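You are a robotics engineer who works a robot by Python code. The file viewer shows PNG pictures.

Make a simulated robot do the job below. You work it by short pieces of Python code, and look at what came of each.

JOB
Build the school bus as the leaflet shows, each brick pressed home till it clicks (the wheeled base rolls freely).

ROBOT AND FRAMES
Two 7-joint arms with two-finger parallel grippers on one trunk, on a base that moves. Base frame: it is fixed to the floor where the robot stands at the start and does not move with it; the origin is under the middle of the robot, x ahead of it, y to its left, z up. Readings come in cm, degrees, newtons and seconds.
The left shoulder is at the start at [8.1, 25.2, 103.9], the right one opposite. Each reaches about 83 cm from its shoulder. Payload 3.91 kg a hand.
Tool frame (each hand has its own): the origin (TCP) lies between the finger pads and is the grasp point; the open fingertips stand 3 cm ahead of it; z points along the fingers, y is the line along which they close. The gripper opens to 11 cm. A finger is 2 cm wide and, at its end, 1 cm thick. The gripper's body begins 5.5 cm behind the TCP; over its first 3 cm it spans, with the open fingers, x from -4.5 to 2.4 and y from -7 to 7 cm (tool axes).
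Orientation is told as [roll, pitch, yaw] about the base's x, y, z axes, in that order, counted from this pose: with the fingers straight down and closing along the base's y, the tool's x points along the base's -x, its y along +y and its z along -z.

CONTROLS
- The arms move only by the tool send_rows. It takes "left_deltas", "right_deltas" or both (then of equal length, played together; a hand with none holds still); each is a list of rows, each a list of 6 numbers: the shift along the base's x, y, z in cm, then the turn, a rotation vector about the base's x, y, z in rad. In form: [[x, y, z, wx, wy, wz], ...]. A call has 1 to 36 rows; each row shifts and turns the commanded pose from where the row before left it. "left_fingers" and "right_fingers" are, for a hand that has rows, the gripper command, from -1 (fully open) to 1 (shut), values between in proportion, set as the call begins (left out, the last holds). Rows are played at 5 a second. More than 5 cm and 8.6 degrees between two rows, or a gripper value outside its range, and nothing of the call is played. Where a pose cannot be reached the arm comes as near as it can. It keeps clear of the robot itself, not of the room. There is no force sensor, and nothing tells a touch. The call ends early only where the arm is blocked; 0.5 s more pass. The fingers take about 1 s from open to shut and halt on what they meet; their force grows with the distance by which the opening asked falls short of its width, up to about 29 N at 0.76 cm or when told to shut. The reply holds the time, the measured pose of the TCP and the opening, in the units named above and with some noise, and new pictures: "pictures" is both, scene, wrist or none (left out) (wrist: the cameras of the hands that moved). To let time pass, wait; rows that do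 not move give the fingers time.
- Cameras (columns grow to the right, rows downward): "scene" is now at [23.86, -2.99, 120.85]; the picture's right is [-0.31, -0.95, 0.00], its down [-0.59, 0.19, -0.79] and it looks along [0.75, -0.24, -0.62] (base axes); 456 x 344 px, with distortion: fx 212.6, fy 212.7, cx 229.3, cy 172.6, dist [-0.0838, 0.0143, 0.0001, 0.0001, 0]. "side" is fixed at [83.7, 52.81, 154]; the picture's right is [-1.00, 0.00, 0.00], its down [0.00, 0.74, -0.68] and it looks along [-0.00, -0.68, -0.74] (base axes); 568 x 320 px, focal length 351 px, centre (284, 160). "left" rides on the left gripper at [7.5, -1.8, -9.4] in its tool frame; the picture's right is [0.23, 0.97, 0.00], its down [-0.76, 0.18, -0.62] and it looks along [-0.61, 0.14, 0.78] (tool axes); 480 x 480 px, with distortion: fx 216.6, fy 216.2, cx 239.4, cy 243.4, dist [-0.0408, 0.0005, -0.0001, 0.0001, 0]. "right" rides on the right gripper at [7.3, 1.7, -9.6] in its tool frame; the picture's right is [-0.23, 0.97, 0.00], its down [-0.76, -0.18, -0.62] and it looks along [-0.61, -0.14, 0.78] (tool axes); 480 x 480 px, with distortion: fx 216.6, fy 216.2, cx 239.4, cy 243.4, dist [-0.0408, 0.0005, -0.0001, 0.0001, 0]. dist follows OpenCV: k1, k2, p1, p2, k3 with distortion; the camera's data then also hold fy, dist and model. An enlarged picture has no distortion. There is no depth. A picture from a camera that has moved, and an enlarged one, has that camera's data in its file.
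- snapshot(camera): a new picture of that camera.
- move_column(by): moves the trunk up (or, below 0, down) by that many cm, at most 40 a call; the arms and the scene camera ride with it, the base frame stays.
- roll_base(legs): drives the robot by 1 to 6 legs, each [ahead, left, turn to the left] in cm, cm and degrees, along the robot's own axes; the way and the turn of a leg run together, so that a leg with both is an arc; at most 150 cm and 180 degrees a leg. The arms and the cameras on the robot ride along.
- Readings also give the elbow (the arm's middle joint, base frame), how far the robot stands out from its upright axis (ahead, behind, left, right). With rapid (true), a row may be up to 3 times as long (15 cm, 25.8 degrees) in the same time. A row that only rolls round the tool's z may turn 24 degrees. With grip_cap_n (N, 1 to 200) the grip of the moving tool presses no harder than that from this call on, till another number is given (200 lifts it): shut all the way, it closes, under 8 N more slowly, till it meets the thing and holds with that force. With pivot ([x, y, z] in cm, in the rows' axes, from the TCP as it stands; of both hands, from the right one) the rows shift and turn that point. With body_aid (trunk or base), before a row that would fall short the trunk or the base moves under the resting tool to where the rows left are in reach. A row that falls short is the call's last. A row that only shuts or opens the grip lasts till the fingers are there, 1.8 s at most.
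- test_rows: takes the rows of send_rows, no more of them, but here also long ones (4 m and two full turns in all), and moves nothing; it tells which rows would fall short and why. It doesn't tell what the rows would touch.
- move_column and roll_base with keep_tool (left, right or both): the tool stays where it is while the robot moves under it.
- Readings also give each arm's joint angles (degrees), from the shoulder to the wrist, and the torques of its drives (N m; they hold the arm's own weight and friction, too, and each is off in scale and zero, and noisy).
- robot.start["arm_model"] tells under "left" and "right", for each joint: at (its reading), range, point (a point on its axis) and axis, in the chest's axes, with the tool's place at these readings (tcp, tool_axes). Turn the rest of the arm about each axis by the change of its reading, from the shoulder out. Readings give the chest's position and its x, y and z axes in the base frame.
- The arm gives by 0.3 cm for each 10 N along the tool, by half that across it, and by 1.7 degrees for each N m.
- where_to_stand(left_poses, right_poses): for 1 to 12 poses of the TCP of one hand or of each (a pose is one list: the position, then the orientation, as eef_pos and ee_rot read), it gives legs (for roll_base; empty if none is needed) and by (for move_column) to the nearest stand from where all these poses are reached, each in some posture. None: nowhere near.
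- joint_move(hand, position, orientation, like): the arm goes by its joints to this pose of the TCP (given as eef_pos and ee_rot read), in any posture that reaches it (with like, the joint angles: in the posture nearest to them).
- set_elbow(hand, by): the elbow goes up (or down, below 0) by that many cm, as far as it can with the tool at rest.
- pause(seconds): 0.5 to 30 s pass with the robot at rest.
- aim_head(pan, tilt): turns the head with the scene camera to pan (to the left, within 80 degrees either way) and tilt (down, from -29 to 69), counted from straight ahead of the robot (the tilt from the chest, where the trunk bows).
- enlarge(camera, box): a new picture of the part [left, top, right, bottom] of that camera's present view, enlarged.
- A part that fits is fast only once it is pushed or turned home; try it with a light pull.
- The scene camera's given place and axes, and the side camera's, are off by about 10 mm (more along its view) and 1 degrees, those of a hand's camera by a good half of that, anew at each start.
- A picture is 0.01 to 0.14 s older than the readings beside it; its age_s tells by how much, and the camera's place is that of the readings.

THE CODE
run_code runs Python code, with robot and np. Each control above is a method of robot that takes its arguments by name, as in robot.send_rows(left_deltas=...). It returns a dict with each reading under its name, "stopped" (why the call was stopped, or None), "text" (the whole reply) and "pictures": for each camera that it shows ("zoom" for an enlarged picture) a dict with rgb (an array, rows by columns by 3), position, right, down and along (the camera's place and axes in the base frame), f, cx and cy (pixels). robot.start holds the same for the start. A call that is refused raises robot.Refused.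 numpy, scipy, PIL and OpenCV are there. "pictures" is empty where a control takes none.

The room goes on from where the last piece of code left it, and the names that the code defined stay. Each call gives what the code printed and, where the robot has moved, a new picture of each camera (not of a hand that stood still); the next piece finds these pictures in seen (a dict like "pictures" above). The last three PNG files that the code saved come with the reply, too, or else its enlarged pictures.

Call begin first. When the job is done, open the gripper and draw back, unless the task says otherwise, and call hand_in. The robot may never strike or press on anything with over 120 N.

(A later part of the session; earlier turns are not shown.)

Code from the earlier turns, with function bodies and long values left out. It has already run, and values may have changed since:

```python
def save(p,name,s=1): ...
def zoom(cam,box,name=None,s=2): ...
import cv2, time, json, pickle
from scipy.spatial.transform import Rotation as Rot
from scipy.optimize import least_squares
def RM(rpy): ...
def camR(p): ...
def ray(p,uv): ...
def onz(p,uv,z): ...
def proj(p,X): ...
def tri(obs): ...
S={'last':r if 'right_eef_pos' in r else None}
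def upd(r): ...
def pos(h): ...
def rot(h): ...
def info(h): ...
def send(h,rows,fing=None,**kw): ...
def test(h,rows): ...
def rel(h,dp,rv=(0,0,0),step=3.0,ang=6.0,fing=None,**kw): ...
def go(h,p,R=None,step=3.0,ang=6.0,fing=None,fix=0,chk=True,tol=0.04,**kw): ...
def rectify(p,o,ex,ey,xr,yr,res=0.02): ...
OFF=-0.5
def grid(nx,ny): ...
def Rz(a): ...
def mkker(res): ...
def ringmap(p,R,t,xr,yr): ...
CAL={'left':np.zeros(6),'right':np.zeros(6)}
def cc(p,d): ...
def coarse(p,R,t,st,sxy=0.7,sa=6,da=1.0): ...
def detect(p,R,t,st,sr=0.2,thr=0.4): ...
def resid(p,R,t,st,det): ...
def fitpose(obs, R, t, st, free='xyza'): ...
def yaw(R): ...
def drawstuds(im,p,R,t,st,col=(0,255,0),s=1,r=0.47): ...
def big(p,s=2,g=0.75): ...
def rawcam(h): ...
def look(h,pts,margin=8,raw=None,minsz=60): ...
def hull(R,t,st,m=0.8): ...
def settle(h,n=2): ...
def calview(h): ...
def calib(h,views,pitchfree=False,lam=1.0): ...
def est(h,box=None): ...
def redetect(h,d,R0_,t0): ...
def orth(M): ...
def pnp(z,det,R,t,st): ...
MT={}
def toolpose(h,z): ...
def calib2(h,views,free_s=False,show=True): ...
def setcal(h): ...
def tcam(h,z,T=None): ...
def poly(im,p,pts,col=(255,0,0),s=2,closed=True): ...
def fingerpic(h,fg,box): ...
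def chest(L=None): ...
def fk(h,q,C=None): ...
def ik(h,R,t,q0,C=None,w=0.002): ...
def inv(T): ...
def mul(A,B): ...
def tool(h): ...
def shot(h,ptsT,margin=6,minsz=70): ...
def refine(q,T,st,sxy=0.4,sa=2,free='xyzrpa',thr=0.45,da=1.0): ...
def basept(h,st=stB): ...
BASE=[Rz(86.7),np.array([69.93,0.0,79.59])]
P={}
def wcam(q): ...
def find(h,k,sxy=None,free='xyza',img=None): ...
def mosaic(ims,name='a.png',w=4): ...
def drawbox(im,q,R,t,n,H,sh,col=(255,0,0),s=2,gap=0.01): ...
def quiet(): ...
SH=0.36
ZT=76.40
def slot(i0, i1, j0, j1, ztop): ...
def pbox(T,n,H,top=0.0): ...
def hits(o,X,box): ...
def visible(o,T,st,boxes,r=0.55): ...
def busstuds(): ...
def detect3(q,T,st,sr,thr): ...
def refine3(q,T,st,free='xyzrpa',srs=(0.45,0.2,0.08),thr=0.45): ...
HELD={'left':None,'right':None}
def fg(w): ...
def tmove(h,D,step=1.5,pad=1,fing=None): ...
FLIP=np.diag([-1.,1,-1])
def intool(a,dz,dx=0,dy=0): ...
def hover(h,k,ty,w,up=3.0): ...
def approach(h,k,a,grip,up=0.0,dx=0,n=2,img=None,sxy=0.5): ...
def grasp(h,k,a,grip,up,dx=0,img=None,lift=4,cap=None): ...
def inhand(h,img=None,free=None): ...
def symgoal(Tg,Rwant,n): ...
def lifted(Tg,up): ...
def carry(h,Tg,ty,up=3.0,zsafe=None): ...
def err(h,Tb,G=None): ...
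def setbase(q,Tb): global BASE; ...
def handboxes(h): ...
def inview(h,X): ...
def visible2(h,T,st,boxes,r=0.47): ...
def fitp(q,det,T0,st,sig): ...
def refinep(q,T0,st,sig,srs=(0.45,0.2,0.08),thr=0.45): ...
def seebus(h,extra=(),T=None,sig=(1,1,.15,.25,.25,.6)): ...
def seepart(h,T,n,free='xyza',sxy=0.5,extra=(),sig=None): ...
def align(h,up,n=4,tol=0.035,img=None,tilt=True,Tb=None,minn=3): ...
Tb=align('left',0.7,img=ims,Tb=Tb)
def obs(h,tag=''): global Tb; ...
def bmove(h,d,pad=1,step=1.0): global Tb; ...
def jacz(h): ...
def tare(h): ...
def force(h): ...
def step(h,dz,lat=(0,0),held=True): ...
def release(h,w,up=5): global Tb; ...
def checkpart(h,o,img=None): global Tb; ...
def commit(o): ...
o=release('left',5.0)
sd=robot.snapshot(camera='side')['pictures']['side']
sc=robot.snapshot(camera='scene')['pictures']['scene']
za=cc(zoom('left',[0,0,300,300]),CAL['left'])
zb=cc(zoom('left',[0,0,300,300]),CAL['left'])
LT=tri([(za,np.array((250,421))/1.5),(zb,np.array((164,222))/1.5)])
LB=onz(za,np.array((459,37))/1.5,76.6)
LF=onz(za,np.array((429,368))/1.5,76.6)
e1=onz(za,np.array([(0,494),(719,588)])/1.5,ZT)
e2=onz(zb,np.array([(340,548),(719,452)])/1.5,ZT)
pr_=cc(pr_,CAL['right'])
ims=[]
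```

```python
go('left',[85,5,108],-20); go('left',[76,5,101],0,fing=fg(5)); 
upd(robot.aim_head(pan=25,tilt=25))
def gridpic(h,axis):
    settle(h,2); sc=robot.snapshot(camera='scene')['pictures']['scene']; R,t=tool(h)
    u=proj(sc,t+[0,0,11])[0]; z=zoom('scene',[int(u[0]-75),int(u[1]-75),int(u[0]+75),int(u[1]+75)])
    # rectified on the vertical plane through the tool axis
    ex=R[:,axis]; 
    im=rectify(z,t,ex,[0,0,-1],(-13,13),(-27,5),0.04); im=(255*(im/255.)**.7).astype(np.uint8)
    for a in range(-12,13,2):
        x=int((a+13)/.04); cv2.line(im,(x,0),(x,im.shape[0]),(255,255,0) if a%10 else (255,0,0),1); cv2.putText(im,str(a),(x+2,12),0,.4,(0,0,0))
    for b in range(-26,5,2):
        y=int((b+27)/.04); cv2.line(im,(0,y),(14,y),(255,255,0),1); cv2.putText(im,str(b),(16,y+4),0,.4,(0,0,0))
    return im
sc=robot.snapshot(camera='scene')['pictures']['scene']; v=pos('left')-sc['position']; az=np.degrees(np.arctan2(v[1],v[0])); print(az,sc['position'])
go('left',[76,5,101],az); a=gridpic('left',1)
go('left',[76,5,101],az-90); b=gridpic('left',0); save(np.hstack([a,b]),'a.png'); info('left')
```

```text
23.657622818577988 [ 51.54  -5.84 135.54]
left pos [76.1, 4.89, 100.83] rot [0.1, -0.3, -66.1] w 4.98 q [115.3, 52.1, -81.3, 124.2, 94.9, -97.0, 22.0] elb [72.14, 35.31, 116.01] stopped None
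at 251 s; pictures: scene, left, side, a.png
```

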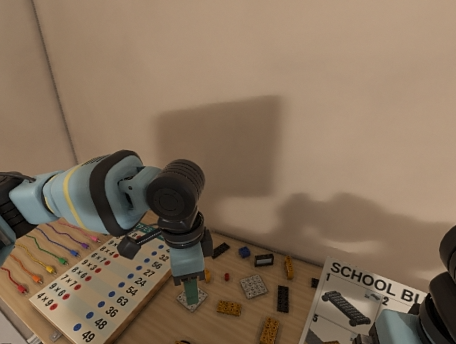

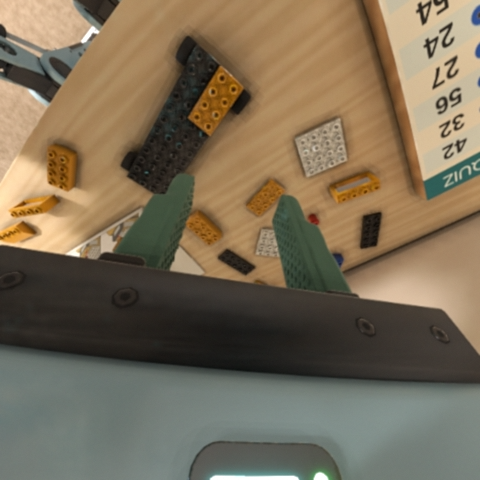

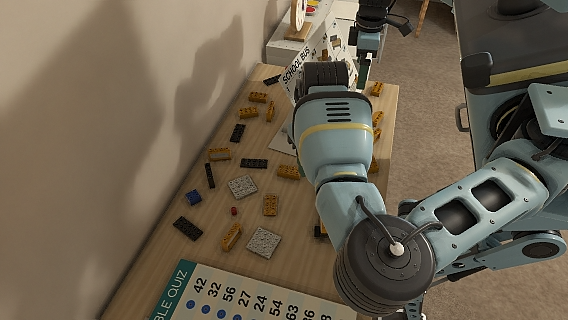

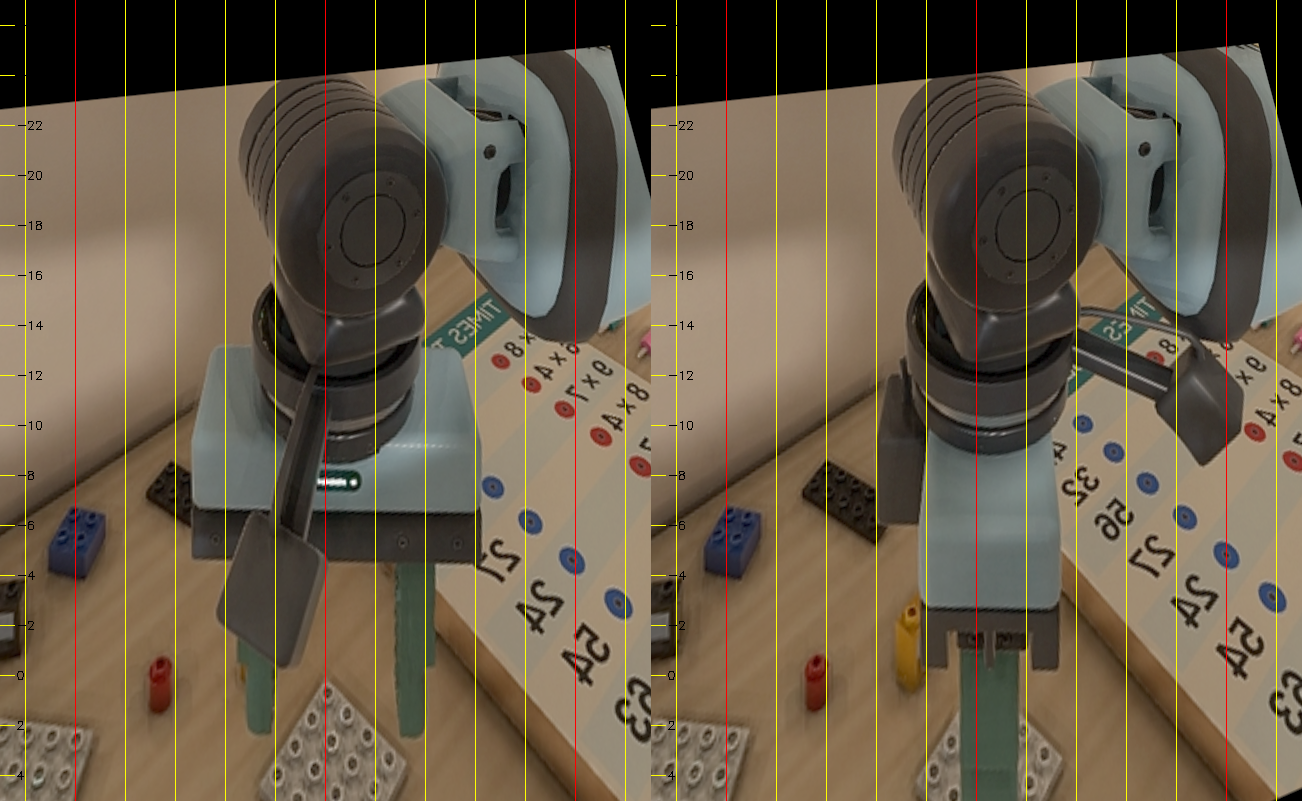

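```python
LB=np.array([69.6,-14.7,76.5]); LU=np.array([-17.35,-38.45,0]); LT=np.array([83.5,-21.4,102.1]); LV=LT-LB
WN=np.array([0.956,-0.292,0]); WD=108.5
def boxpts(lo,hi,d=1.5):
    ax=[np.linspace(a,b,max(2,int((b-a)/d)+1)) for a,b in zip(lo,hi)]
    G=np.stack(np.meshgrid(*ax,indexing='ij'),-1).reshape(-1,3); return G[((G==lo)|(G==hi)).any(1)]
def cylpts(a,b,r,n=16,d=1.5):
    a=np.array(a,float);b=np.array(b,float); u=(b-a)/np.linalg.norm(b-a); e=np.cross(u,[.3,.5,.81]); e/=np.linalg.norm(e); f=np.cross(u,e)
    th=np.linspace(0,2*np.pi,n,endpoint=False); c=np.outer(np.cos(th),e)+np.outer(np.sin(th),f)
    return np.vstack([a+(b-a)*s+r*c for s in np.linspace(0,1,max(2,int(np.linalg.norm(b-a)/d)))]+[a+.5*r*c,b+.5*r*c])
def armpts(h,q,w=6,C=None,T=None):
    R,t,pts=fk(h,q,C); 
    if T is not None: sh=T[1]-t; R,t=T; pts=pts+sh
    sy=-1 if h=='left' else 1; o={}
    tl=lambda X:t+X@R.T
    o['fing']=tl(np.vstack([boxpts([-1,w/2,-5.5],[1,w/2+1.3,3]),boxpts([-1,-w/2-1.3,-5.5],[1,-w/2,3])]))
    o['body']=tl(np.vstack([boxpts([-2.4,-5.6,-11],[2.4,5.6,-5.5]),boxpts([-4.5,-1.8,-11],[-2.4,1.8,-6.5]),cylpts([0,0,-11],[0,0,-16],3.5)]))
    o['cam']=tl(np.vstack([boxpts([6,sy*1.9-2,-12.8],[10.4,sy*1.9+2,-8]),boxpts([3,-1.5,-14.5],[8,1.5,-11])]))
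    W=pts[5]; E=pts[3]; u=(E-W)/np.linalg.norm(E-W); a6=np.cross(u,R[:,2]); a6/=np.linalg.norm(a6)
    o['wrist']=np.vstack([cylpts(W-3.9*a6,W+3.9*a6,3.5),cylpts(W,W+7*u,4.2),cylpts(W+3.9*a6,W+5.6*a6,1.0),cylpts(W-3.9*a6,W-5.6*a6,1.0)])
    o['fore']=np.vstack([cylpts(W+7*u,W+14*u,6.0),cylpts(W+14*u,W+19*u,5.2),cylpts(W+19*u,E,4.2)])
    a4=np.cross(u,pts[1]-E); a4/=np.linalg.norm(a4)
    o['elbow']=cylpts(E-5*a4,E+5*a4,5.5); o['upper']=cylpts(E,pts[1],5.0)
    return o
def drect(X,O,U,V):
    a=np.clip((X-O)@U/(U@U),0,1); b=np.clip((X-O)@V/(V@V),0,1); return np.linalg.norm(X-O-np.outer(a,U)-np.outer(b,V),axis=1)
def dleaf(X):
    d=drect(X,LB,LU,LV)-0.3
    O=np.array([82.9,-30.0,76.5]); V=np.array([-4.5,2.0,17.5])
    return np.minimum(d,drect(X,O,np.array([-10.4,-22.8,0]),V))
def clear(h,q=None,w=6,C=None,T=None,pr=True):
    q=S['last'][h+'_joint angles'] if q is None else q
    o=armpts(h,q,w,C,T)
    L=min((dleaf(X).min(),k) for k,X in o.items()); Wl=min(((WD-X@WN).min(),k) for k,X in o.items()); Z=min((X[:,2].min()-ZT,k) for k,X in o.items() if k!='fing')
    if pr: print(f'  clear leaf {L[0]:.1f} {L[1]} wall {Wl[0]:.1f} {Wl[1]} table {Z[0]:.1f} {Z[1]}',np.round(q))
    return L[0],Wl[0],Z[0]
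def plan(h,p,ty,w=6,q0=None,C=None,pr=True):
    q0=np.array(S['last'][h+'_joint angles']) if q0 is None else q0
    R=RM([0,0,ty]) if np.ndim(ty)==0 else RM(ty)
    q,e=ik(h,R,np.array(p,float),q0,C)
    if pr: print(p,ty,'ik err',round(e,2),end='')
    return clear(h,q,w,C,pr=pr),q,e
upd(robot.aim_head(pan=10,tilt=55))
P['Y2']['t'][:2]=80.85,-12.15
_=plan('left',[80.85,-12.15,80.0],-105.9,8.4); _=plan('left',[80.85,-12.15,86],-105.9,8.4)
go('left',[81,-5,92],-105.9,fing=fg(8.4)); clear('left')
hover('left','Y2',-105.9,8.4); clear('left'); ims=[]
T=approach('left','Y2',90,1.3,up=3.5,img=ims); quiet()
```

```text
[80.85, -12.15, 80.0] -105.9 ik err 0.0  clear leaf 2.1 body wall 22.0 body table 9.1 body [100.  19. -97.  87.  76. -78. -20.]
[80.85, -12.15, 86] -105.9 ik err 0.0  clear leaf 2.5 body wall 22.0 body table 15.1 body [105.  21. -93.  91.  80. -83. -19.]
  clear leaf 10.1 body wall 24.2 body table 21.0 body [107.  34. -88. 104.  83. -90. -20.]
  clear leaf 2.2 body wall 21.9 body table 13.9 body [102.  21. -92.  90.  77. -83. -20.]
  Y2 8 off [ 0.013 -0.099  1.71 ] [ 0.302  0.094 -0.162] 0.002
  Y2 8 off [-0.006 -0.086  0.037] [-0.003 -0.008  0.416] 0.002
  Y2 8 off [ 0.009  0.021 -0.016] [-0.004 -0.011 -0.117] 0.003
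at 258 s; pictures: scene, left, side
```

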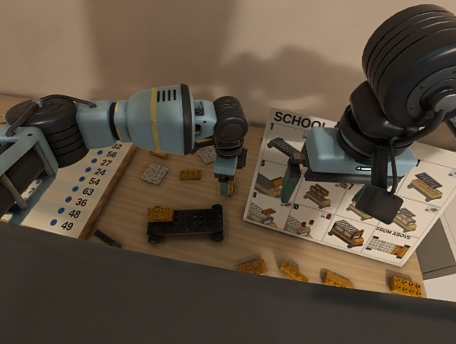

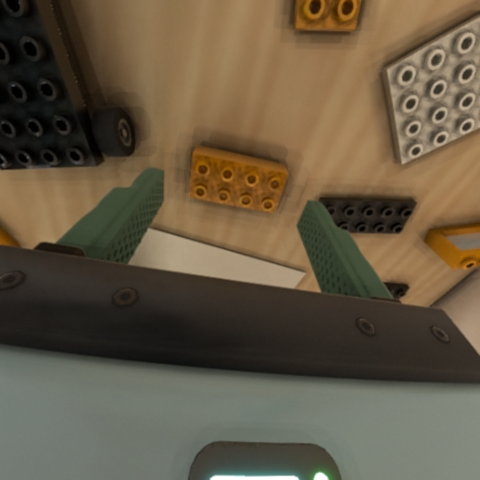

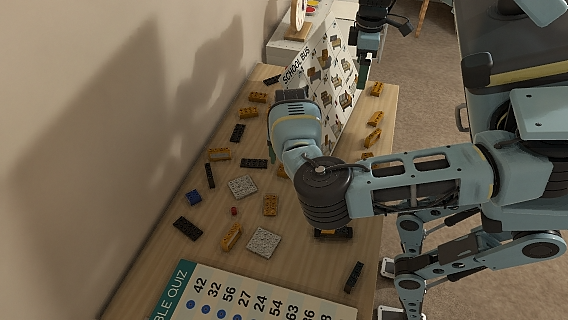

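```python
ims=[]; T=grasp('left','Y2',90,1.3,3.5,img=ims,lift=5)
rel('left',[-2,9,3])
carry('left',slot(0,3,0,1,1.92),-3,up=3.2,zsafe=88); inhand('left')
def errnow(h):
    global Tb
    Tb,st,det,e,q=seebus(h,T=Tb)
    if len(det)<3 or e>0.04: raise RuntimeError(f'poor bus fit {len(det)}/{len(st)} {e}')
    S['q']=q; S['st']=st; S['nd']=len(det)
    return err(h,Tb)
def hop(h,d,da=0,lift=0.5):
    """shift by d (bus axes), always ending on a downward stroke"""
    global Tb
    w=BASE[0]@np.array(d,float); o=HELD[h]
    rows=[[w[0],w[1],lift+max(w[2],0),0,0,np.radians(da)]]
    dn=lift-min(w[2],0); n=int(np.ceil(dn/0.5)); rows+=[[0,0,-dn/n,0,0,0]]*n+[[0]*6]
    send(h,rows); D=(rot(h).T@Rz(da)@rot(h),rot(h).T@w); Tb=mul(inv(D),Tb)
def align2(h,up,off=(0,0),n=5,tol=0.04,lift=0.5):
    for it in range(n+1):
        dp,da=errnow(h); print(f"  align {S['nd']}",dp,da)
        e=dp-[off[0],off[1],up]
        if it==n or (np.abs(e[:2]).max()<tol and abs(e[2])<0.12 and abs(da[2])<0.35): break
        hop(h,-e,-da[2] if abs(da[2])>0.2 else 0,lift)
    return dp,da
Tb=None; errnow('left'); setbase(S['q'],Tb); align2('left',2.7,(0,0.2),n=2,tol=.08); align2('left',0.7,(0,0.2),n=1,tol=.1)
def buspic(): 
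    im=big(S['q'],1); drawstuds(im,S['q'],*Tb,S['st']); return im
ims.append(buspic()); mosaic(ims)
```

```text
Y2 8 off [0.065 0.052 0.368] [-0.095  0.181 -0.13 ] 0.004
  Y2 8 off [ 0.015 -0.026 -0.003] [ 0.008 -0.02  -0.224] 0.004
  width 6.27
  held 8 [-0.006 -0.032  1.367] ang [-1.65   0.396 90.028] 0.003 w 6.27
  held 8 [-0.012 -0.034  1.38 ] ang [-1.742  0.546 89.973] 0.003 w 6.27
  align 24 [ 0.128 -0.135  3.289] [-1.762  0.242  0.188]
  align 26 [0.015 0.178 2.65 ] [-1.796  0.234  0.212]
  align 26 [0.021 0.172 2.647] [-1.742  0.269  0.181]
  align 26 [-0.04   0.221  0.707] [-1.779  0.244  0.16 ]
at 272 s; pictures: scene, left, side, a.png
```

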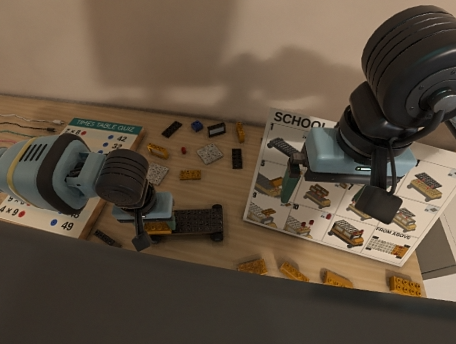

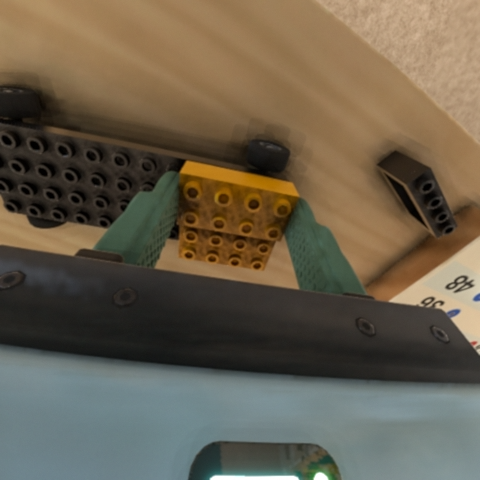

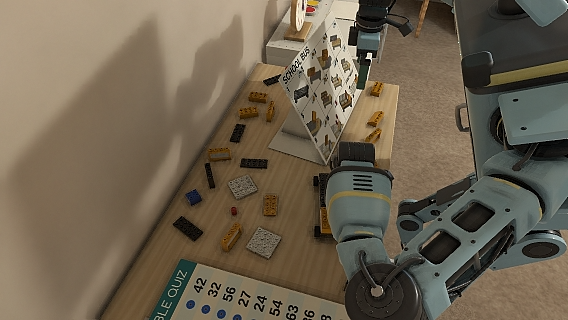

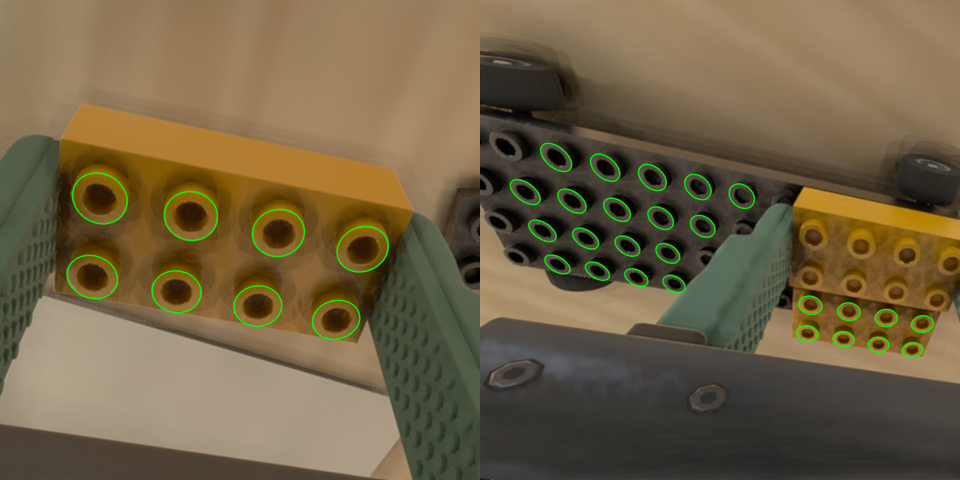

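```python
o=HELD['left']; T=o['T']; q=shot('left',hull(*T,grid(4,2),1.3))
im=big(q,2.5); drawbox(im,q,*T,(4,2),1.92,SH,(255,0,0),2.5,gap=0.02)
T2,st,det,e,_=seepart('left',(intool(90,0)[0],T[1]),(4,2),free='xyza',sxy=0); print(T[1],T2[1],e)
drawbox(im,q,*T2,(4,2),1.92,SH,(0,0,255),2.5,gap=0.02); save(im[150:950],'a.png')
```

```text
[-0.012 -0.034  1.38 ] [-0.004 -0.038  1.363] 0.0077490409128287705
at 272 s; pictures: a.png
```

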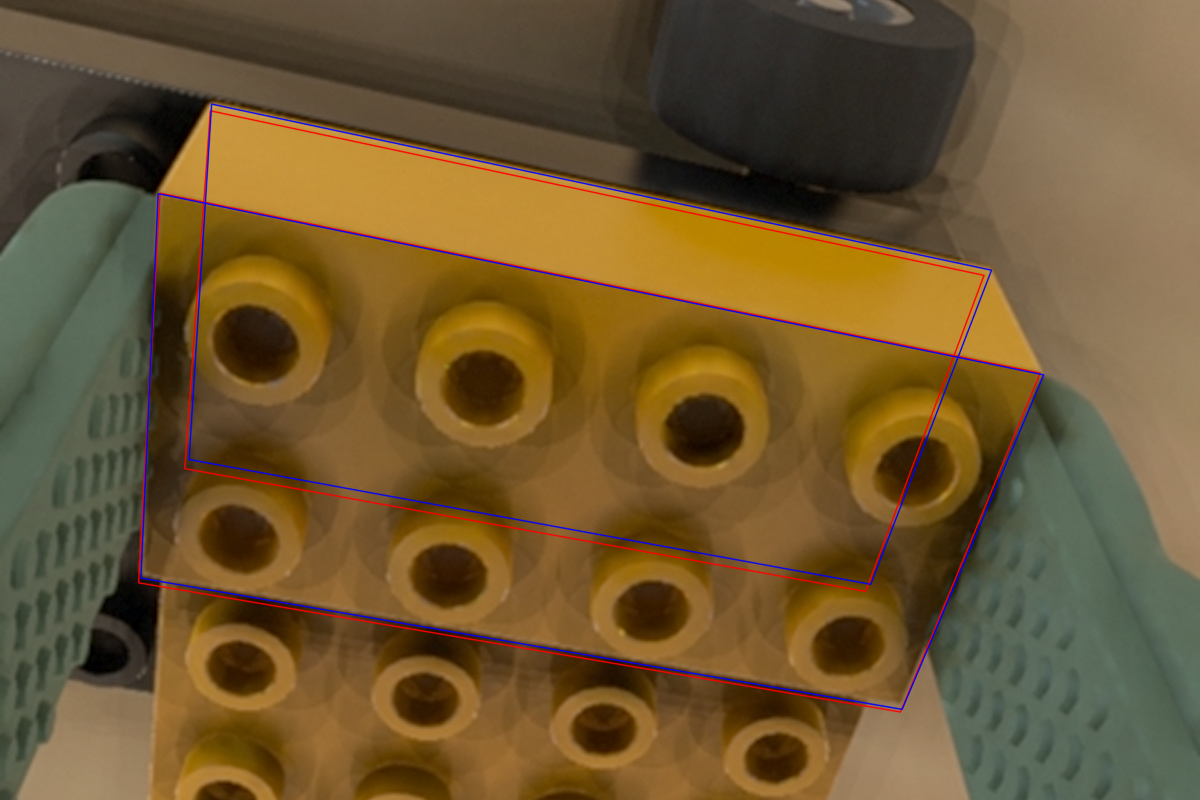

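```python
def inhand(h,img=None,sxy=0.4,pr=True,ts=0.15):
    o=HELD[h]; T0=(FLIP@Rz(yaw(FLIP@o['T'][0])),o['T'][1])
    T,st,det,e,q=seepart(h,T0,o['n'],sxy=sxy,sig=(1,1,.5 if o['n']!=(1,1) else .03,ts,ts,3))
    if pr: print('  held',len(det),T[1],'ang',Rot.from_matrix(FLIP@T[0]).as_euler('xyz',degrees=True),round(e,3),'w',S['last'][h+'_grip_width'])
    if len(det)>=min(3,len(st)) and e<0.03: o['T']=T
    else: print('  !! poor in-hand fit',len(det),e)
    if img is not None: im=big(q,1); drawstuds(im,q,*T,st); img.append(im)
    return T
def step(h,dz,lat=(0,0)):
    bmove(h,[lat[0],lat[1],dz]); inhand(h,sxy=0,pr=False); dp,da=errnow(h)
    print(f"  {dz:+.2f} held{HELD[h]['T'][1]} F{force(h):.0f} n{S['nd']}",dp,da); return dp,da
inhand('left'); align2('left',0.55,(0,0.01),n=4,tol=.035); tare('left')
for i in range(3): dp,da=step('left',-0.2)
quiet()
```

```text
held 8 [-0.004 -0.038  1.363] ang [-0.065  0.032 90.171] 0.008 w 6.27
  align 26 [-0.044  0.223  0.721] [-0.101 -0.262  0.341]
  align 27 [-0.048 -0.035  0.467] [-0.1   -0.27  -0.113]
  align 26 [0.033 0.052 0.591] [-0.176 -0.292 -0.115]
  align 26 [-0.038  0.032  0.545] [-0.151 -0.287 -0.123]
  align 26 [0.013 0.031 0.554] [-0.149 -0.277 -0.121]
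  -0.20 held[-0.003 -0.038  1.362] F-0 n25 [0.019 0.041 0.348] [-0.108 -0.254 -0.128]
  -0.20 held[-0.002 -0.038  1.361] F4 n25 [-0.007 -0.021  0.267] [-0.212 -0.255 -0.098]
  -0.20 held[-0.003 -0.038  1.363] F7 n26 [-0.002 -0.021  0.252] [-0.201 -0.206 -0.099]
at 277 s; pictures: scene, left, side
```

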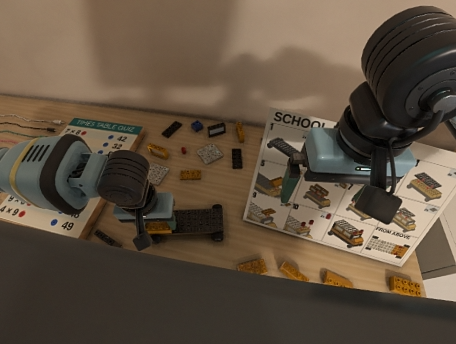

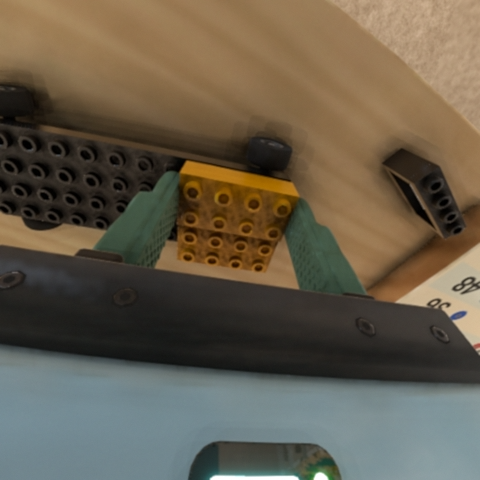

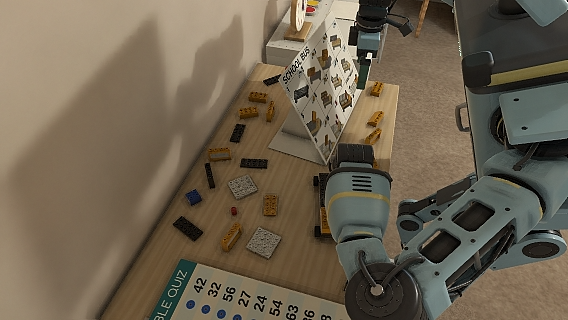

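```python
def press(h,maxd=1.8,d=0.2,extra=0.2,done=0.0,goal=0.07):
    tot=done; ok=False
    while tot<maxd:
        dp,da=step(h,-d); tot+=d
        if dp[2]<goal: ok=True; break
    if ok and extra: step(h,-extra); tot+=extra
    return ok,tot
def unload(h,tot,ok):
    bmove(h,[0,0,max(tot-(0.36 if ok else 0.1)-0.05,0)],step=0.4); print('  unloaded F',round(force(h)))
ok,tot=press('left',done=0.4); print(ok,tot); unload('left',tot,ok)
if ok:
    o=release('left',7.6); ims=[]; dp,da=checkpart('left',o,ims); mosaic(ims)
```

```text
-0.20 held[-0.002 -0.039  1.361] F11 n26 [ 0.001 -0.023  0.231] [-0.238 -0.142 -0.118]
  -0.20 held[-0.003 -0.039  1.362] F18 n26 [ 0.001 -0.021  0.204] [-0.277 -0.109 -0.115]
  -0.20 held[-0.004 -0.039  1.363] F20 n26 [ 0.001 -0.02   0.186] [-0.286 -0.111 -0.099]
  -0.20 held[-0.005 -0.038  1.361] F18 n26 [ 0.003 -0.025 -0.07 ] [-0.25  -0.107 -0.129]
  -0.20 held[-0.006 -0.038  1.361] F22 n26 [ 0.007 -0.026 -0.071] [-0.232 -0.103 -0.122]
True 1.4
  unloaded F -3
  check Y2 bus 34/35 e0.006 part 8 e0.001 [ 0.004  0.001 -0.044] [-0.752  0.119 -0.171] BASE [69.911 -0.104 79.59 ] 86.71
at 283 s; pictures: scene, left, side, a.png
```

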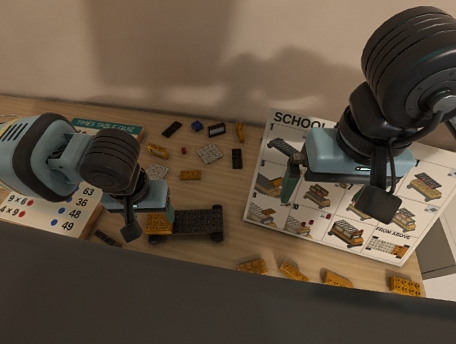

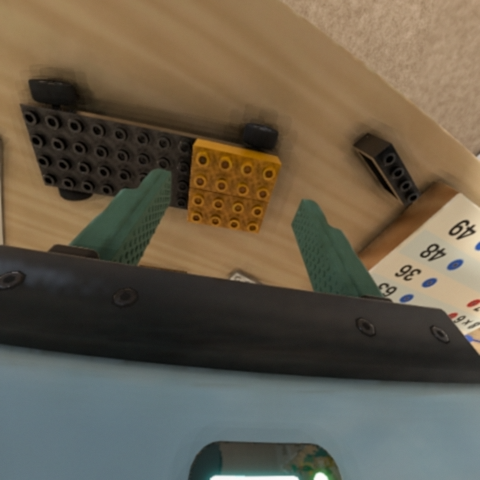

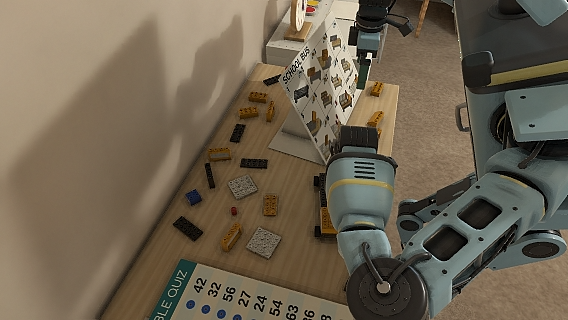

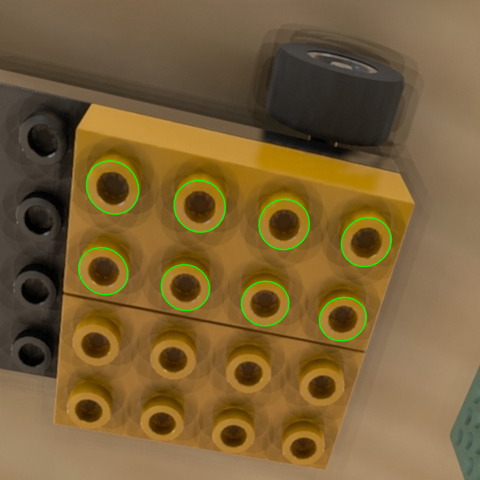

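```python
commit(o)
def parkL(): 
    if pos('left')[2]<95: rel('left',[0,0,96-pos('left')[2]])
    go('left',[72,30,102],-20)
parkL()
go('right',[60,-27,98],-16); settle('right'); clear('right'); ims=[]
for k in ('Y3','W4','slope'):
    R,t,det,q=find('right',k,img=ims); P[k]['t'][:2]=t[:2]; P[k]['yaw']=yaw(R)
go('right',[55,-44,98],-16); settle('right'); clear('right')
R,t,det,q=find('right','Y4',img=ims); P['Y4']['t'][:2]=t[:2]; P['Y4']['yaw']=yaw(R)
mosaic(ims)
```

```text
clear leaf 11.1 fing wall 37.5 fore table 26.9 body [122.  40. -94. 135. -85.  87. -86.]
Y3 8 / 8 [ 56.9   -15.323  78.719] -82.4 e 0.003
W4 4 / 4 [ 54.454 -24.537  80.665] 44.3 e 0.002
slope 4 / 4 [ 50.663 -34.632  78.692] 56.4 e 0.001
  clear leaf 9.0 fing wall 37.9 wrist table 27.1 body [ 125.   77.  -96.  138.  -86.   91. -118.]
Y4 8 / 8 [ 47.75  -51.116  78.68 ] 64.6 e 0.001
at 290 s; pictures: scene, right, left, side, a.png
```

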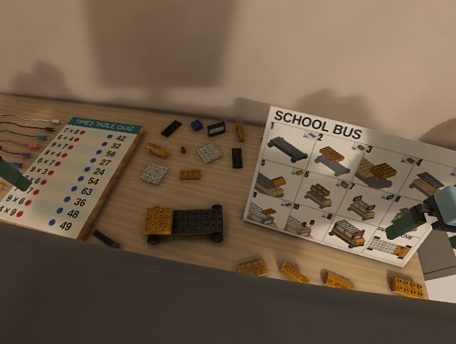

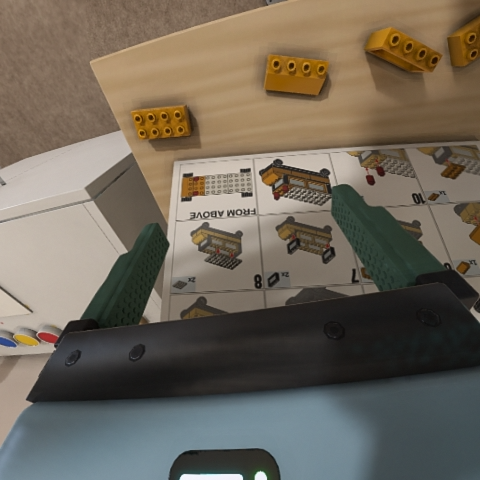

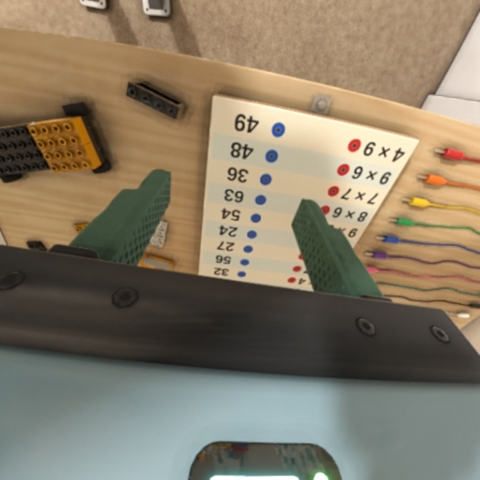

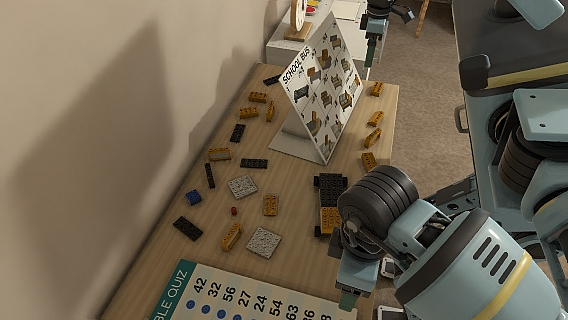

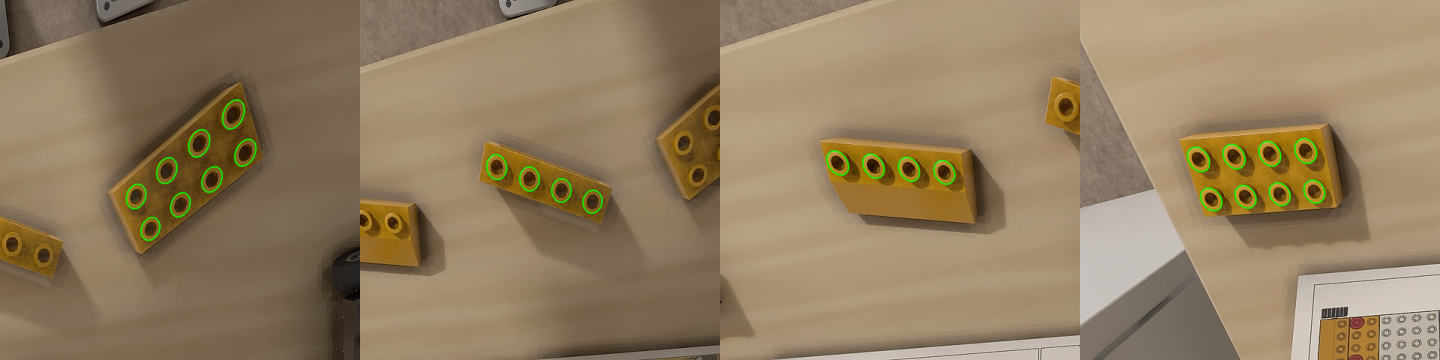

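```python
_=plan('right',[56.9,-15.3,81.4],-82.4); _=plan('right',[47.75,-51.1,81.4],-115.4); _=plan('right',[47.75,-51.1,81.4],-25.4,8)
go('right',[57,-17,94],-82.4,fing=fg(4.2))
hover('right','Y3',-82.4,4.2,up=2.5); ims=[]
T=approach('right','Y3',0,-0.05,up=2.0,n=1)
T=grasp('right','Y3',0,-0.05,2.0,img=ims,lift=1,cap=12); mosaic(ims); info('right')
```

```text
[56.9, -15.3, 81.4] -82.4 ik err 0.0  clear leaf 6.4 elbow wall 35.6 elbow table 10.5 body [  86.   19.  -94.  126. -120.   96.   -7.]
[47.75, -51.1, 81.4] -115.4 ik err 0.0  clear leaf 1.3 fing wall 42.0 body table 10.5 body [ 108.   91. -114.  133. -113.   67.  -34.]
[47.75, -51.1, 81.4] -25.4 ik err 0.0  clear leaf 4.0 fing wall 42.7 wrist table 10.5 body [ 107.   91. -114.  133. -113.   67. -124.]
  Y3 8 off [-0.098  0.054  0.981] [0.105 0.202 0.242] 0.002
  Y3 8 off [ 0.052 -0.119  0.013] [0.008 0.005 0.203] 0.002
  Y3 8 off [ 0.105 -0.066  0.196] [ 0.108 -0.104 -0.011] 0.003
  Y3 8 off [-0.021  0.002  0.001] [ 0.009 -0.011  0.035] 0.004
  width 0.02
  held 2 [-0.034  0.036  3.623] ang [ 0.001 -0.     0.124] 0.002 w 0.02
right pos [56.94, -15.32, 82.4] rot [0.2, 0.1, -82.3] w 0.02 q [105.6, 15.7, -109.5, 127.2, -111.4, 78.6, 2.0] elb [59.12, -45.28, 108.57] stopped None
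at 300 s; pictures: scene, right, side, a.png
```

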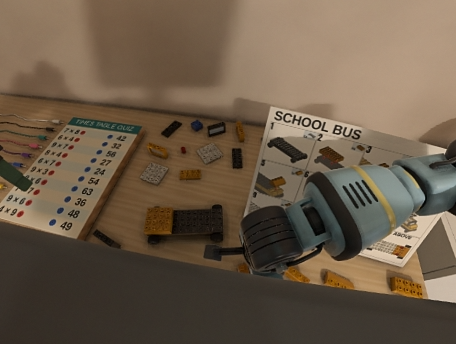

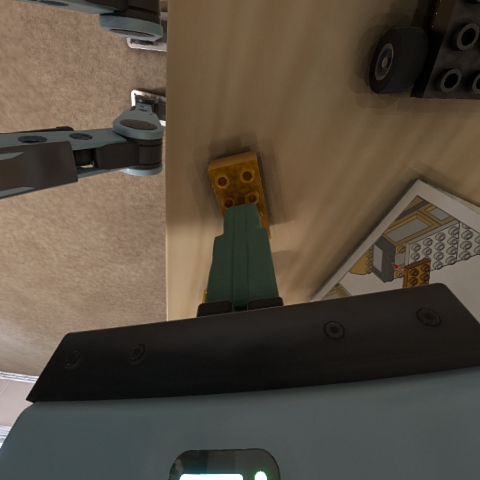

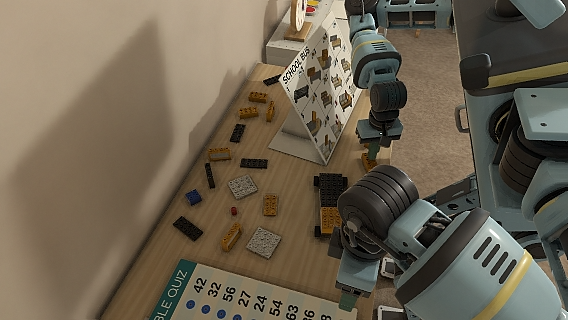

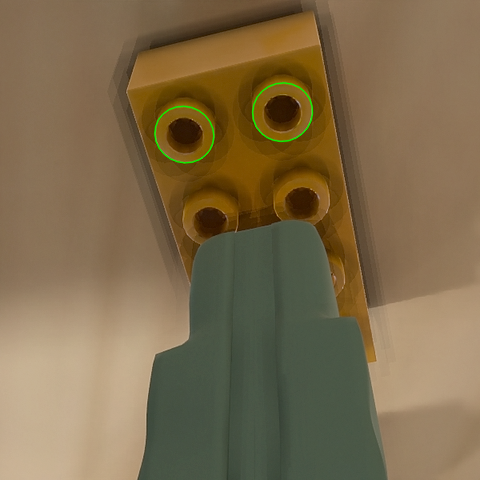

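```python
HELD['right']=None
send('right',[[0]*6],1,grip_cap_n=200); tare('right')
T=(intool(0,0)[0],np.array([-0.03,0.03,3.62]))
for dz in (-.4,-.15,-.15,-.15,-.15,-.15,-.15):
    send('right',[[0,0,dz,0,0,0],[0]*6]); T=(T[0],T[1]+[0,0,dz])
    T,st,det,e,q=seepart('right',T,(4,2),sxy=0.3)
    print(dz,len(det),T[1],'tip below stud top',round(3-T[1][2],3),'F',round(force('right'),1),S['last']['right_eef_pos'][2])
    if force('right')>7: break
im=big(q,1.5); save(im,'a.png')
rel('right',[0,0,3])
```

```text
-0.4 2 [-0.016 -0.013  3.234] tip below stud top -0.234 F 1.0 81.87
-0.15 2 [-0.011 -0.014  3.125] tip below stud top -0.125 F 0.9 81.87
-0.15 2 [-0.003 -0.012  3.008] tip below stud top -0.008 F -0.1 81.74
-0.15 2 [-0.002 -0.019  2.812] tip below stud top 0.188 F 0.6 81.55
-0.15 2 [ 0.004 -0.014  2.694] tip below stud top 0.306 F 1.3 81.35
-0.15 2 [ 0.01  -0.019  2.6  ] tip below stud top 0.4 F 2.8 81.36
-0.15 2 [ 0.015 -0.02   2.585] tip below stud top 0.415 F 6.9 81.35
at 305 s; pictures: scene, right, side, a.png
```

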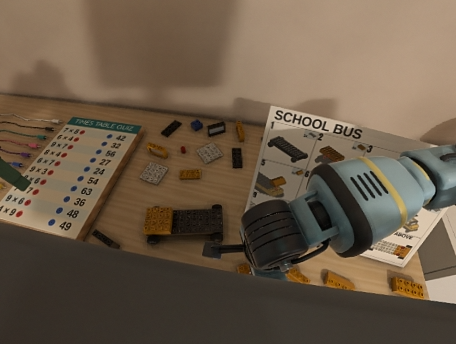

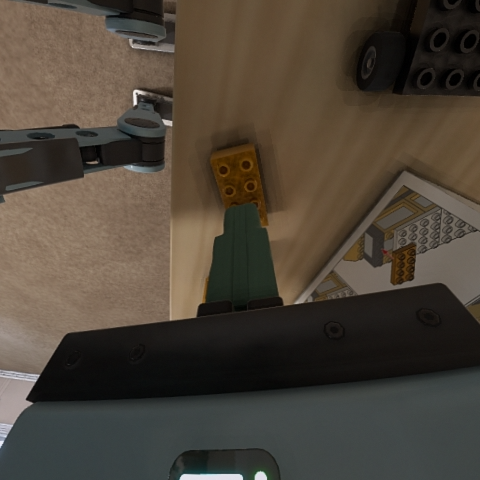

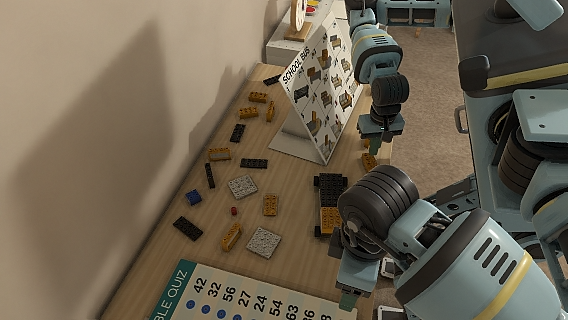

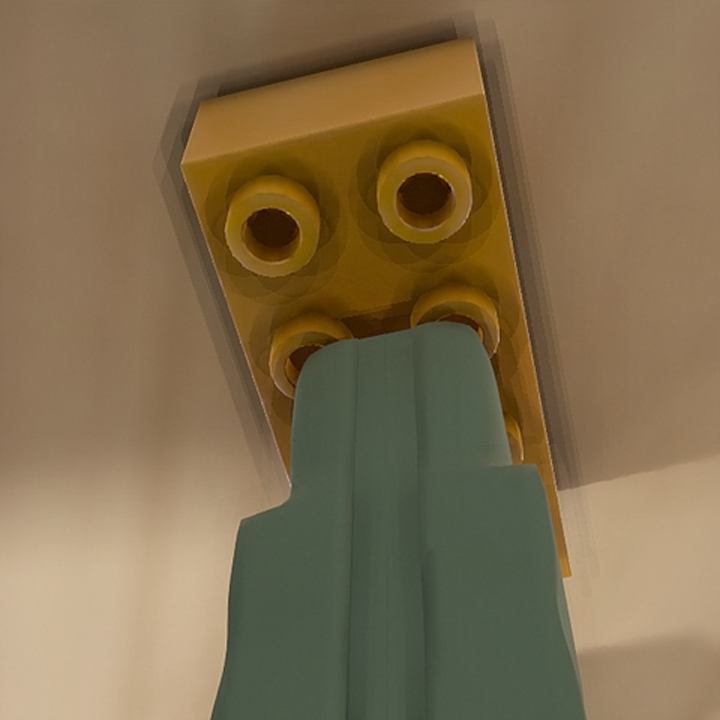

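```python
im=big(q,4); drawstuds(im,q,*T,grid(4,2),s=4)
poly(im,q,[[1,-1,0],[1,-1,3],[1,1,3],[1,1,0]],(255,0,0),4,False)
poly(im,q,[[1,-1,2.6],[1,1,2.6]],(0,0,255),4,False)
a=im[650:1250,600:1450]
q2=shot('right',np.array([[1,-2,3.5],[1,2,3.5],[1,0,0]])); im=big(q2,2)
poly(im,q2,[[1,-1,0],[1,-1,3],[1,1,3],[1,1,0]],(255,0,0),2,False)
save(np.hstack([a,im[150:750,150:800]]),'a.png')
```

```text
at 305 s; pictures: a.png
```

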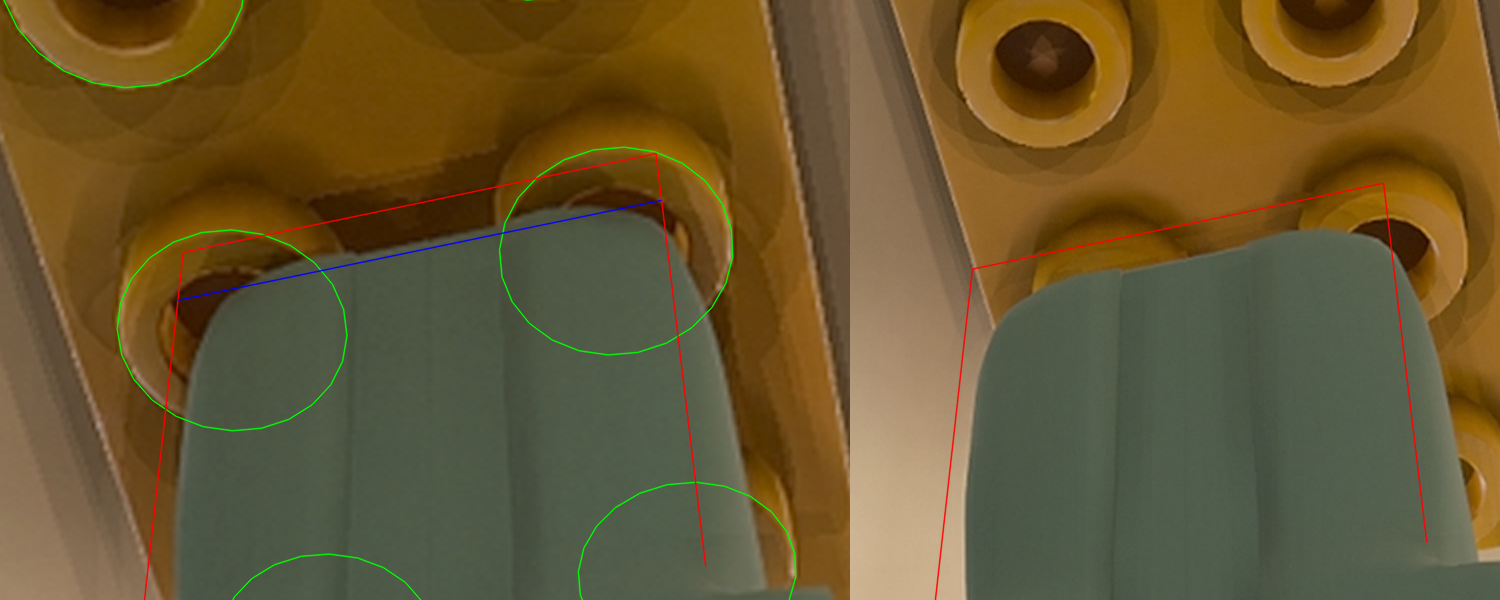

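```python
MT['right']=(MT['right'][0],np.r_[MT['right'][1][:2],-9.03]); setcal('right')
ZT=76.06
for k in P: P[k]['t'][2]=ZT+P[k]['H']+SH
LB[2]=76.2
send('right',[[0]*6]*3,fg(4.2)); ims=[]
T=approach('right','Y3',0,-0.05,up=2.0,n=1)
T=grasp('right','Y3',0,-0.05,2.0,img=ims,lift=1,cap=12); mosaic(ims); info('right')
```

```text
Y3 8 off [ 0.078 -0.01   1.069] [ 0.204 -0.095 -0.059] 0.002
  Y3 8 off [-0.048  0.085  0.045] [-0.003 -0.005 -0.041] 0.002
  Y3 8 off [-0.024  0.072  0.303] [-0.391 -0.109  0.029] 0.004
  Y3 8 off [-0.004  0.008 -0.014] [ 0.009 -0.01   0.04 ] 0.004
  width 2.47
  held 6 [-0.005  0.07   2.674] ang [-0.019 -0.033 -0.047] 0.013 w 2.47
right pos [56.86, -15.38, 82.04] rot [0.1, -0.1, -82.4] w 2.47 q [106.0, 15.4, -109.8, 127.2, -111.6, 78.4, 2.3] elb [59.31, -45.19, 108.15] stopped None
at 310 s; pictures: scene, right, side, a.png
```

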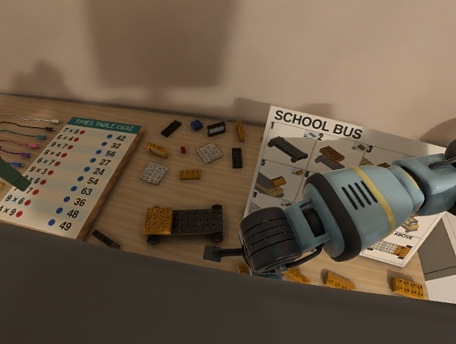

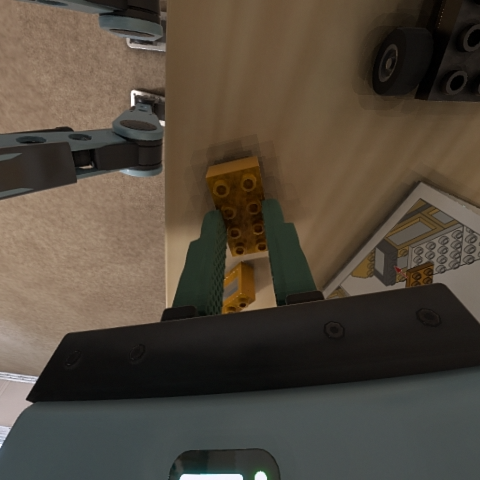

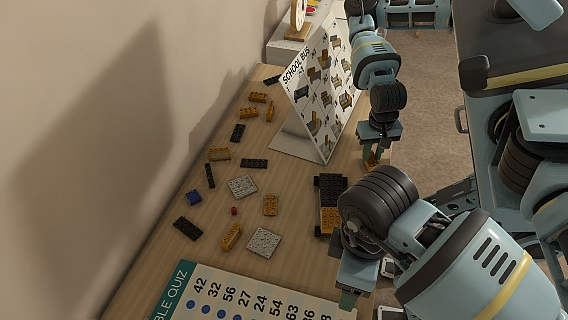

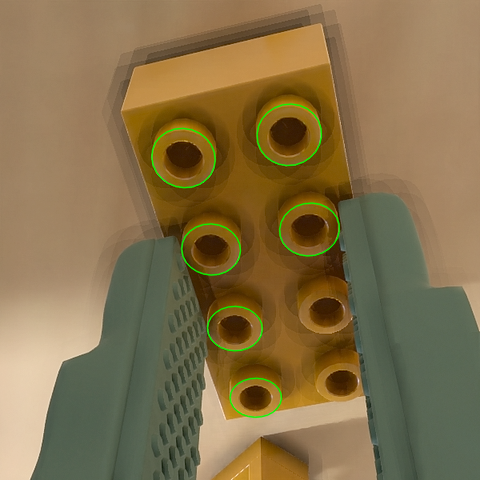

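```python
def edgeobs(h,q,T,n,H,boxes,sr=0.09,gap=0.02):
    a,b=n[0]*.8-gap,n[1]*.8-gap; R,t=T; o=R.T@(q['position']-t); z0,z1=-SH,-SH-H+0.02
    cs=[(a,b),(a,-b),(-a,-b),(-a,b)]; E=[]
    facing=[o[0]>a,o[1]<-b,o[0]<-a,o[1]>b]
    for i in range(4):
        c,d=cs[i],cs[(i+1)%4]; E.append(((*c,z0),(*d,z0)))
        if facing[i]: E.append(((*c,z1),(*d,z1)))
        if facing[i] or facing[i-1]: E.append(((*c,z0),(*c,z1)))
    img=cv2.GaussianBlur(np.log(q['rgb'].astype(np.float32)+10),(0,0),0.8); out=[]
    sb=[(R,t+R@(s+[0,0,-SH/2]),np.array([.5,.5,SH/2])) for s in grid(*n)]
    for A,B in E:
        A=np.array(A);B=np.array(B); L=np.linalg.norm(B-A); m=max(2,int(L/0.3)); X=A+np.outer((np.arange(m)+.5)/m,B-A); W=t+X@R.T
        ok=inview(h,W)
        for bx in boxes+sb: ok&=~hits(q['position'],W,(bx[0],bx[1],bx[2]+0.06))
        X=X[ok];W=W[ok]
        if len(X)<2: continue
        uv=proj(q,W); dv=proj(q,W+0.05*R@(B-A)/L)-uv; dv/=np.linalg.norm(dv,axis=1,keepdims=True); nn=dv[:,::-1]*[1,-1]
        for x,w,u,nv,d in zip(X,W,uv,nn,dv):
            px=q['f']/np.linalg.norm(w-q['position']); s=np.arange(-sr*px-1,sr*px+1.01,0.5)
            pts=u[None,None]+s[None,:,None]*nv+np.array([-3,-1.5,0,1.5,3])[:,None,None]*d+OFF
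            if pts.min()<1 or pts.max()>478: continue
            pr=cv2.remap(img,pts[...,0].astype(np.float32),pts[...,1].astype(np.float32),cv2.INTER_LINEAR).mean(0)
            g=np.linalg.norm(pr[4:]-pr[:-4],axis=1); k=g.argmax()
            if g[k]>0.10 and 0<k<len(g)-1:
                dk=0.5*(g[k-1]-g[k+1])/(g[k-1]-2*g[k]+g[k+1]-1e-9); out.append((x,u+nv*(s[k+2]+dk*.5),nv,px))
    return out
def fite(q,det,eo,T0,Ts,st,sig):
    sig=np.array(sig,float); sig[3:]=np.radians(sig[3:])
    X=np.array([e[0] for e in eo]); U=np.array([e[1] for e in eo]); N=np.array([e[2] for e in eo]); PX=np.array([e[3] for e in eo])
    def mk(u): return Rot.from_rotvec(u[3:]).as_matrix()@T0[0],T0[1]+u[:3]
    def f(u):
        R,t=mk(u); return np.r_[resid(q,R,t,st,det),0.45*((proj(q,t+X@R.T)-U)*N).sum(1)/PX,0.012*u/sig]
    u0=np.r_[Ts[1]-T0[1],Rot.from_matrix(Ts[0]@T0[0].T).as_rotvec()]
    s=least_squares(f,u0,loss='cauchy',f_scale=0.012)
    return mk(s.x),float(np.sqrt(np.mean(s.fun[:2*len(det)]**2))),float(np.median(np.abs(s.fun[2*len(det):-6]))/.45)
def inhand(h,img=None,sxy=0.4,pr=True,ts=1.0,edges=True):
    o=HELD[h]; T0=(FLIP@Rz(yaw(FLIP@o['T'][0])),o['T'][1]); one=o['n']==(1,1)
    T,st,det,e,q=seepart(h,o['T'] if not sxy else T0,o['n'],sxy=sxy,sig=(1,1,.5 if not one else .03,.4,.4,3)); ne=0; e2=0
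    if edges and not one and o['name']!='slope' and len(det)>=2:
        for sr in (0.12,0.06):
            eo=edgeobs(h,q,T,o['n'],o['H'],handboxes(h),sr); ne=len(eo)
            if ne>8: T,e,e2=fite(q,det,eo,T0,T,st,(1,1,.5,ts,ts,3))
    if pr: print('  held',len(det),ne,T[1],'ang',Rot.from_matrix(FLIP@T[0]).as_euler('xyz',degrees=True),round(e,3),round(e2,3),'w',S['last'][h+'_grip_width'])
    if len(det)>=min(3,len(st)) and e<0.03: o['T']=T
    else: print('  !! poor in-hand fit',len(det),e)
    if img is not None:
        im=big(q,1.5); drawstuds(im,q,*T,st,s=1.5)
        if not one: drawbox(im,q,*T,o['n'],o['H'],SH,s=1.5,gap=0.02)
        img.append(im)
    return T
ims=[]; inhand('right',ims); inhand('right',ts=5); mosaic(ims)
```

```text
held 5 52 [-0.061  0.06   2.809] ang [0.001 0.096 0.097] 0.025 0.004 w 2.47
  held 6 51 [-0.06   0.056  2.808] ang [0.258 0.126 0.122] 0.024 0.004 w 2.47
at 310 s; pictures: a.png
```

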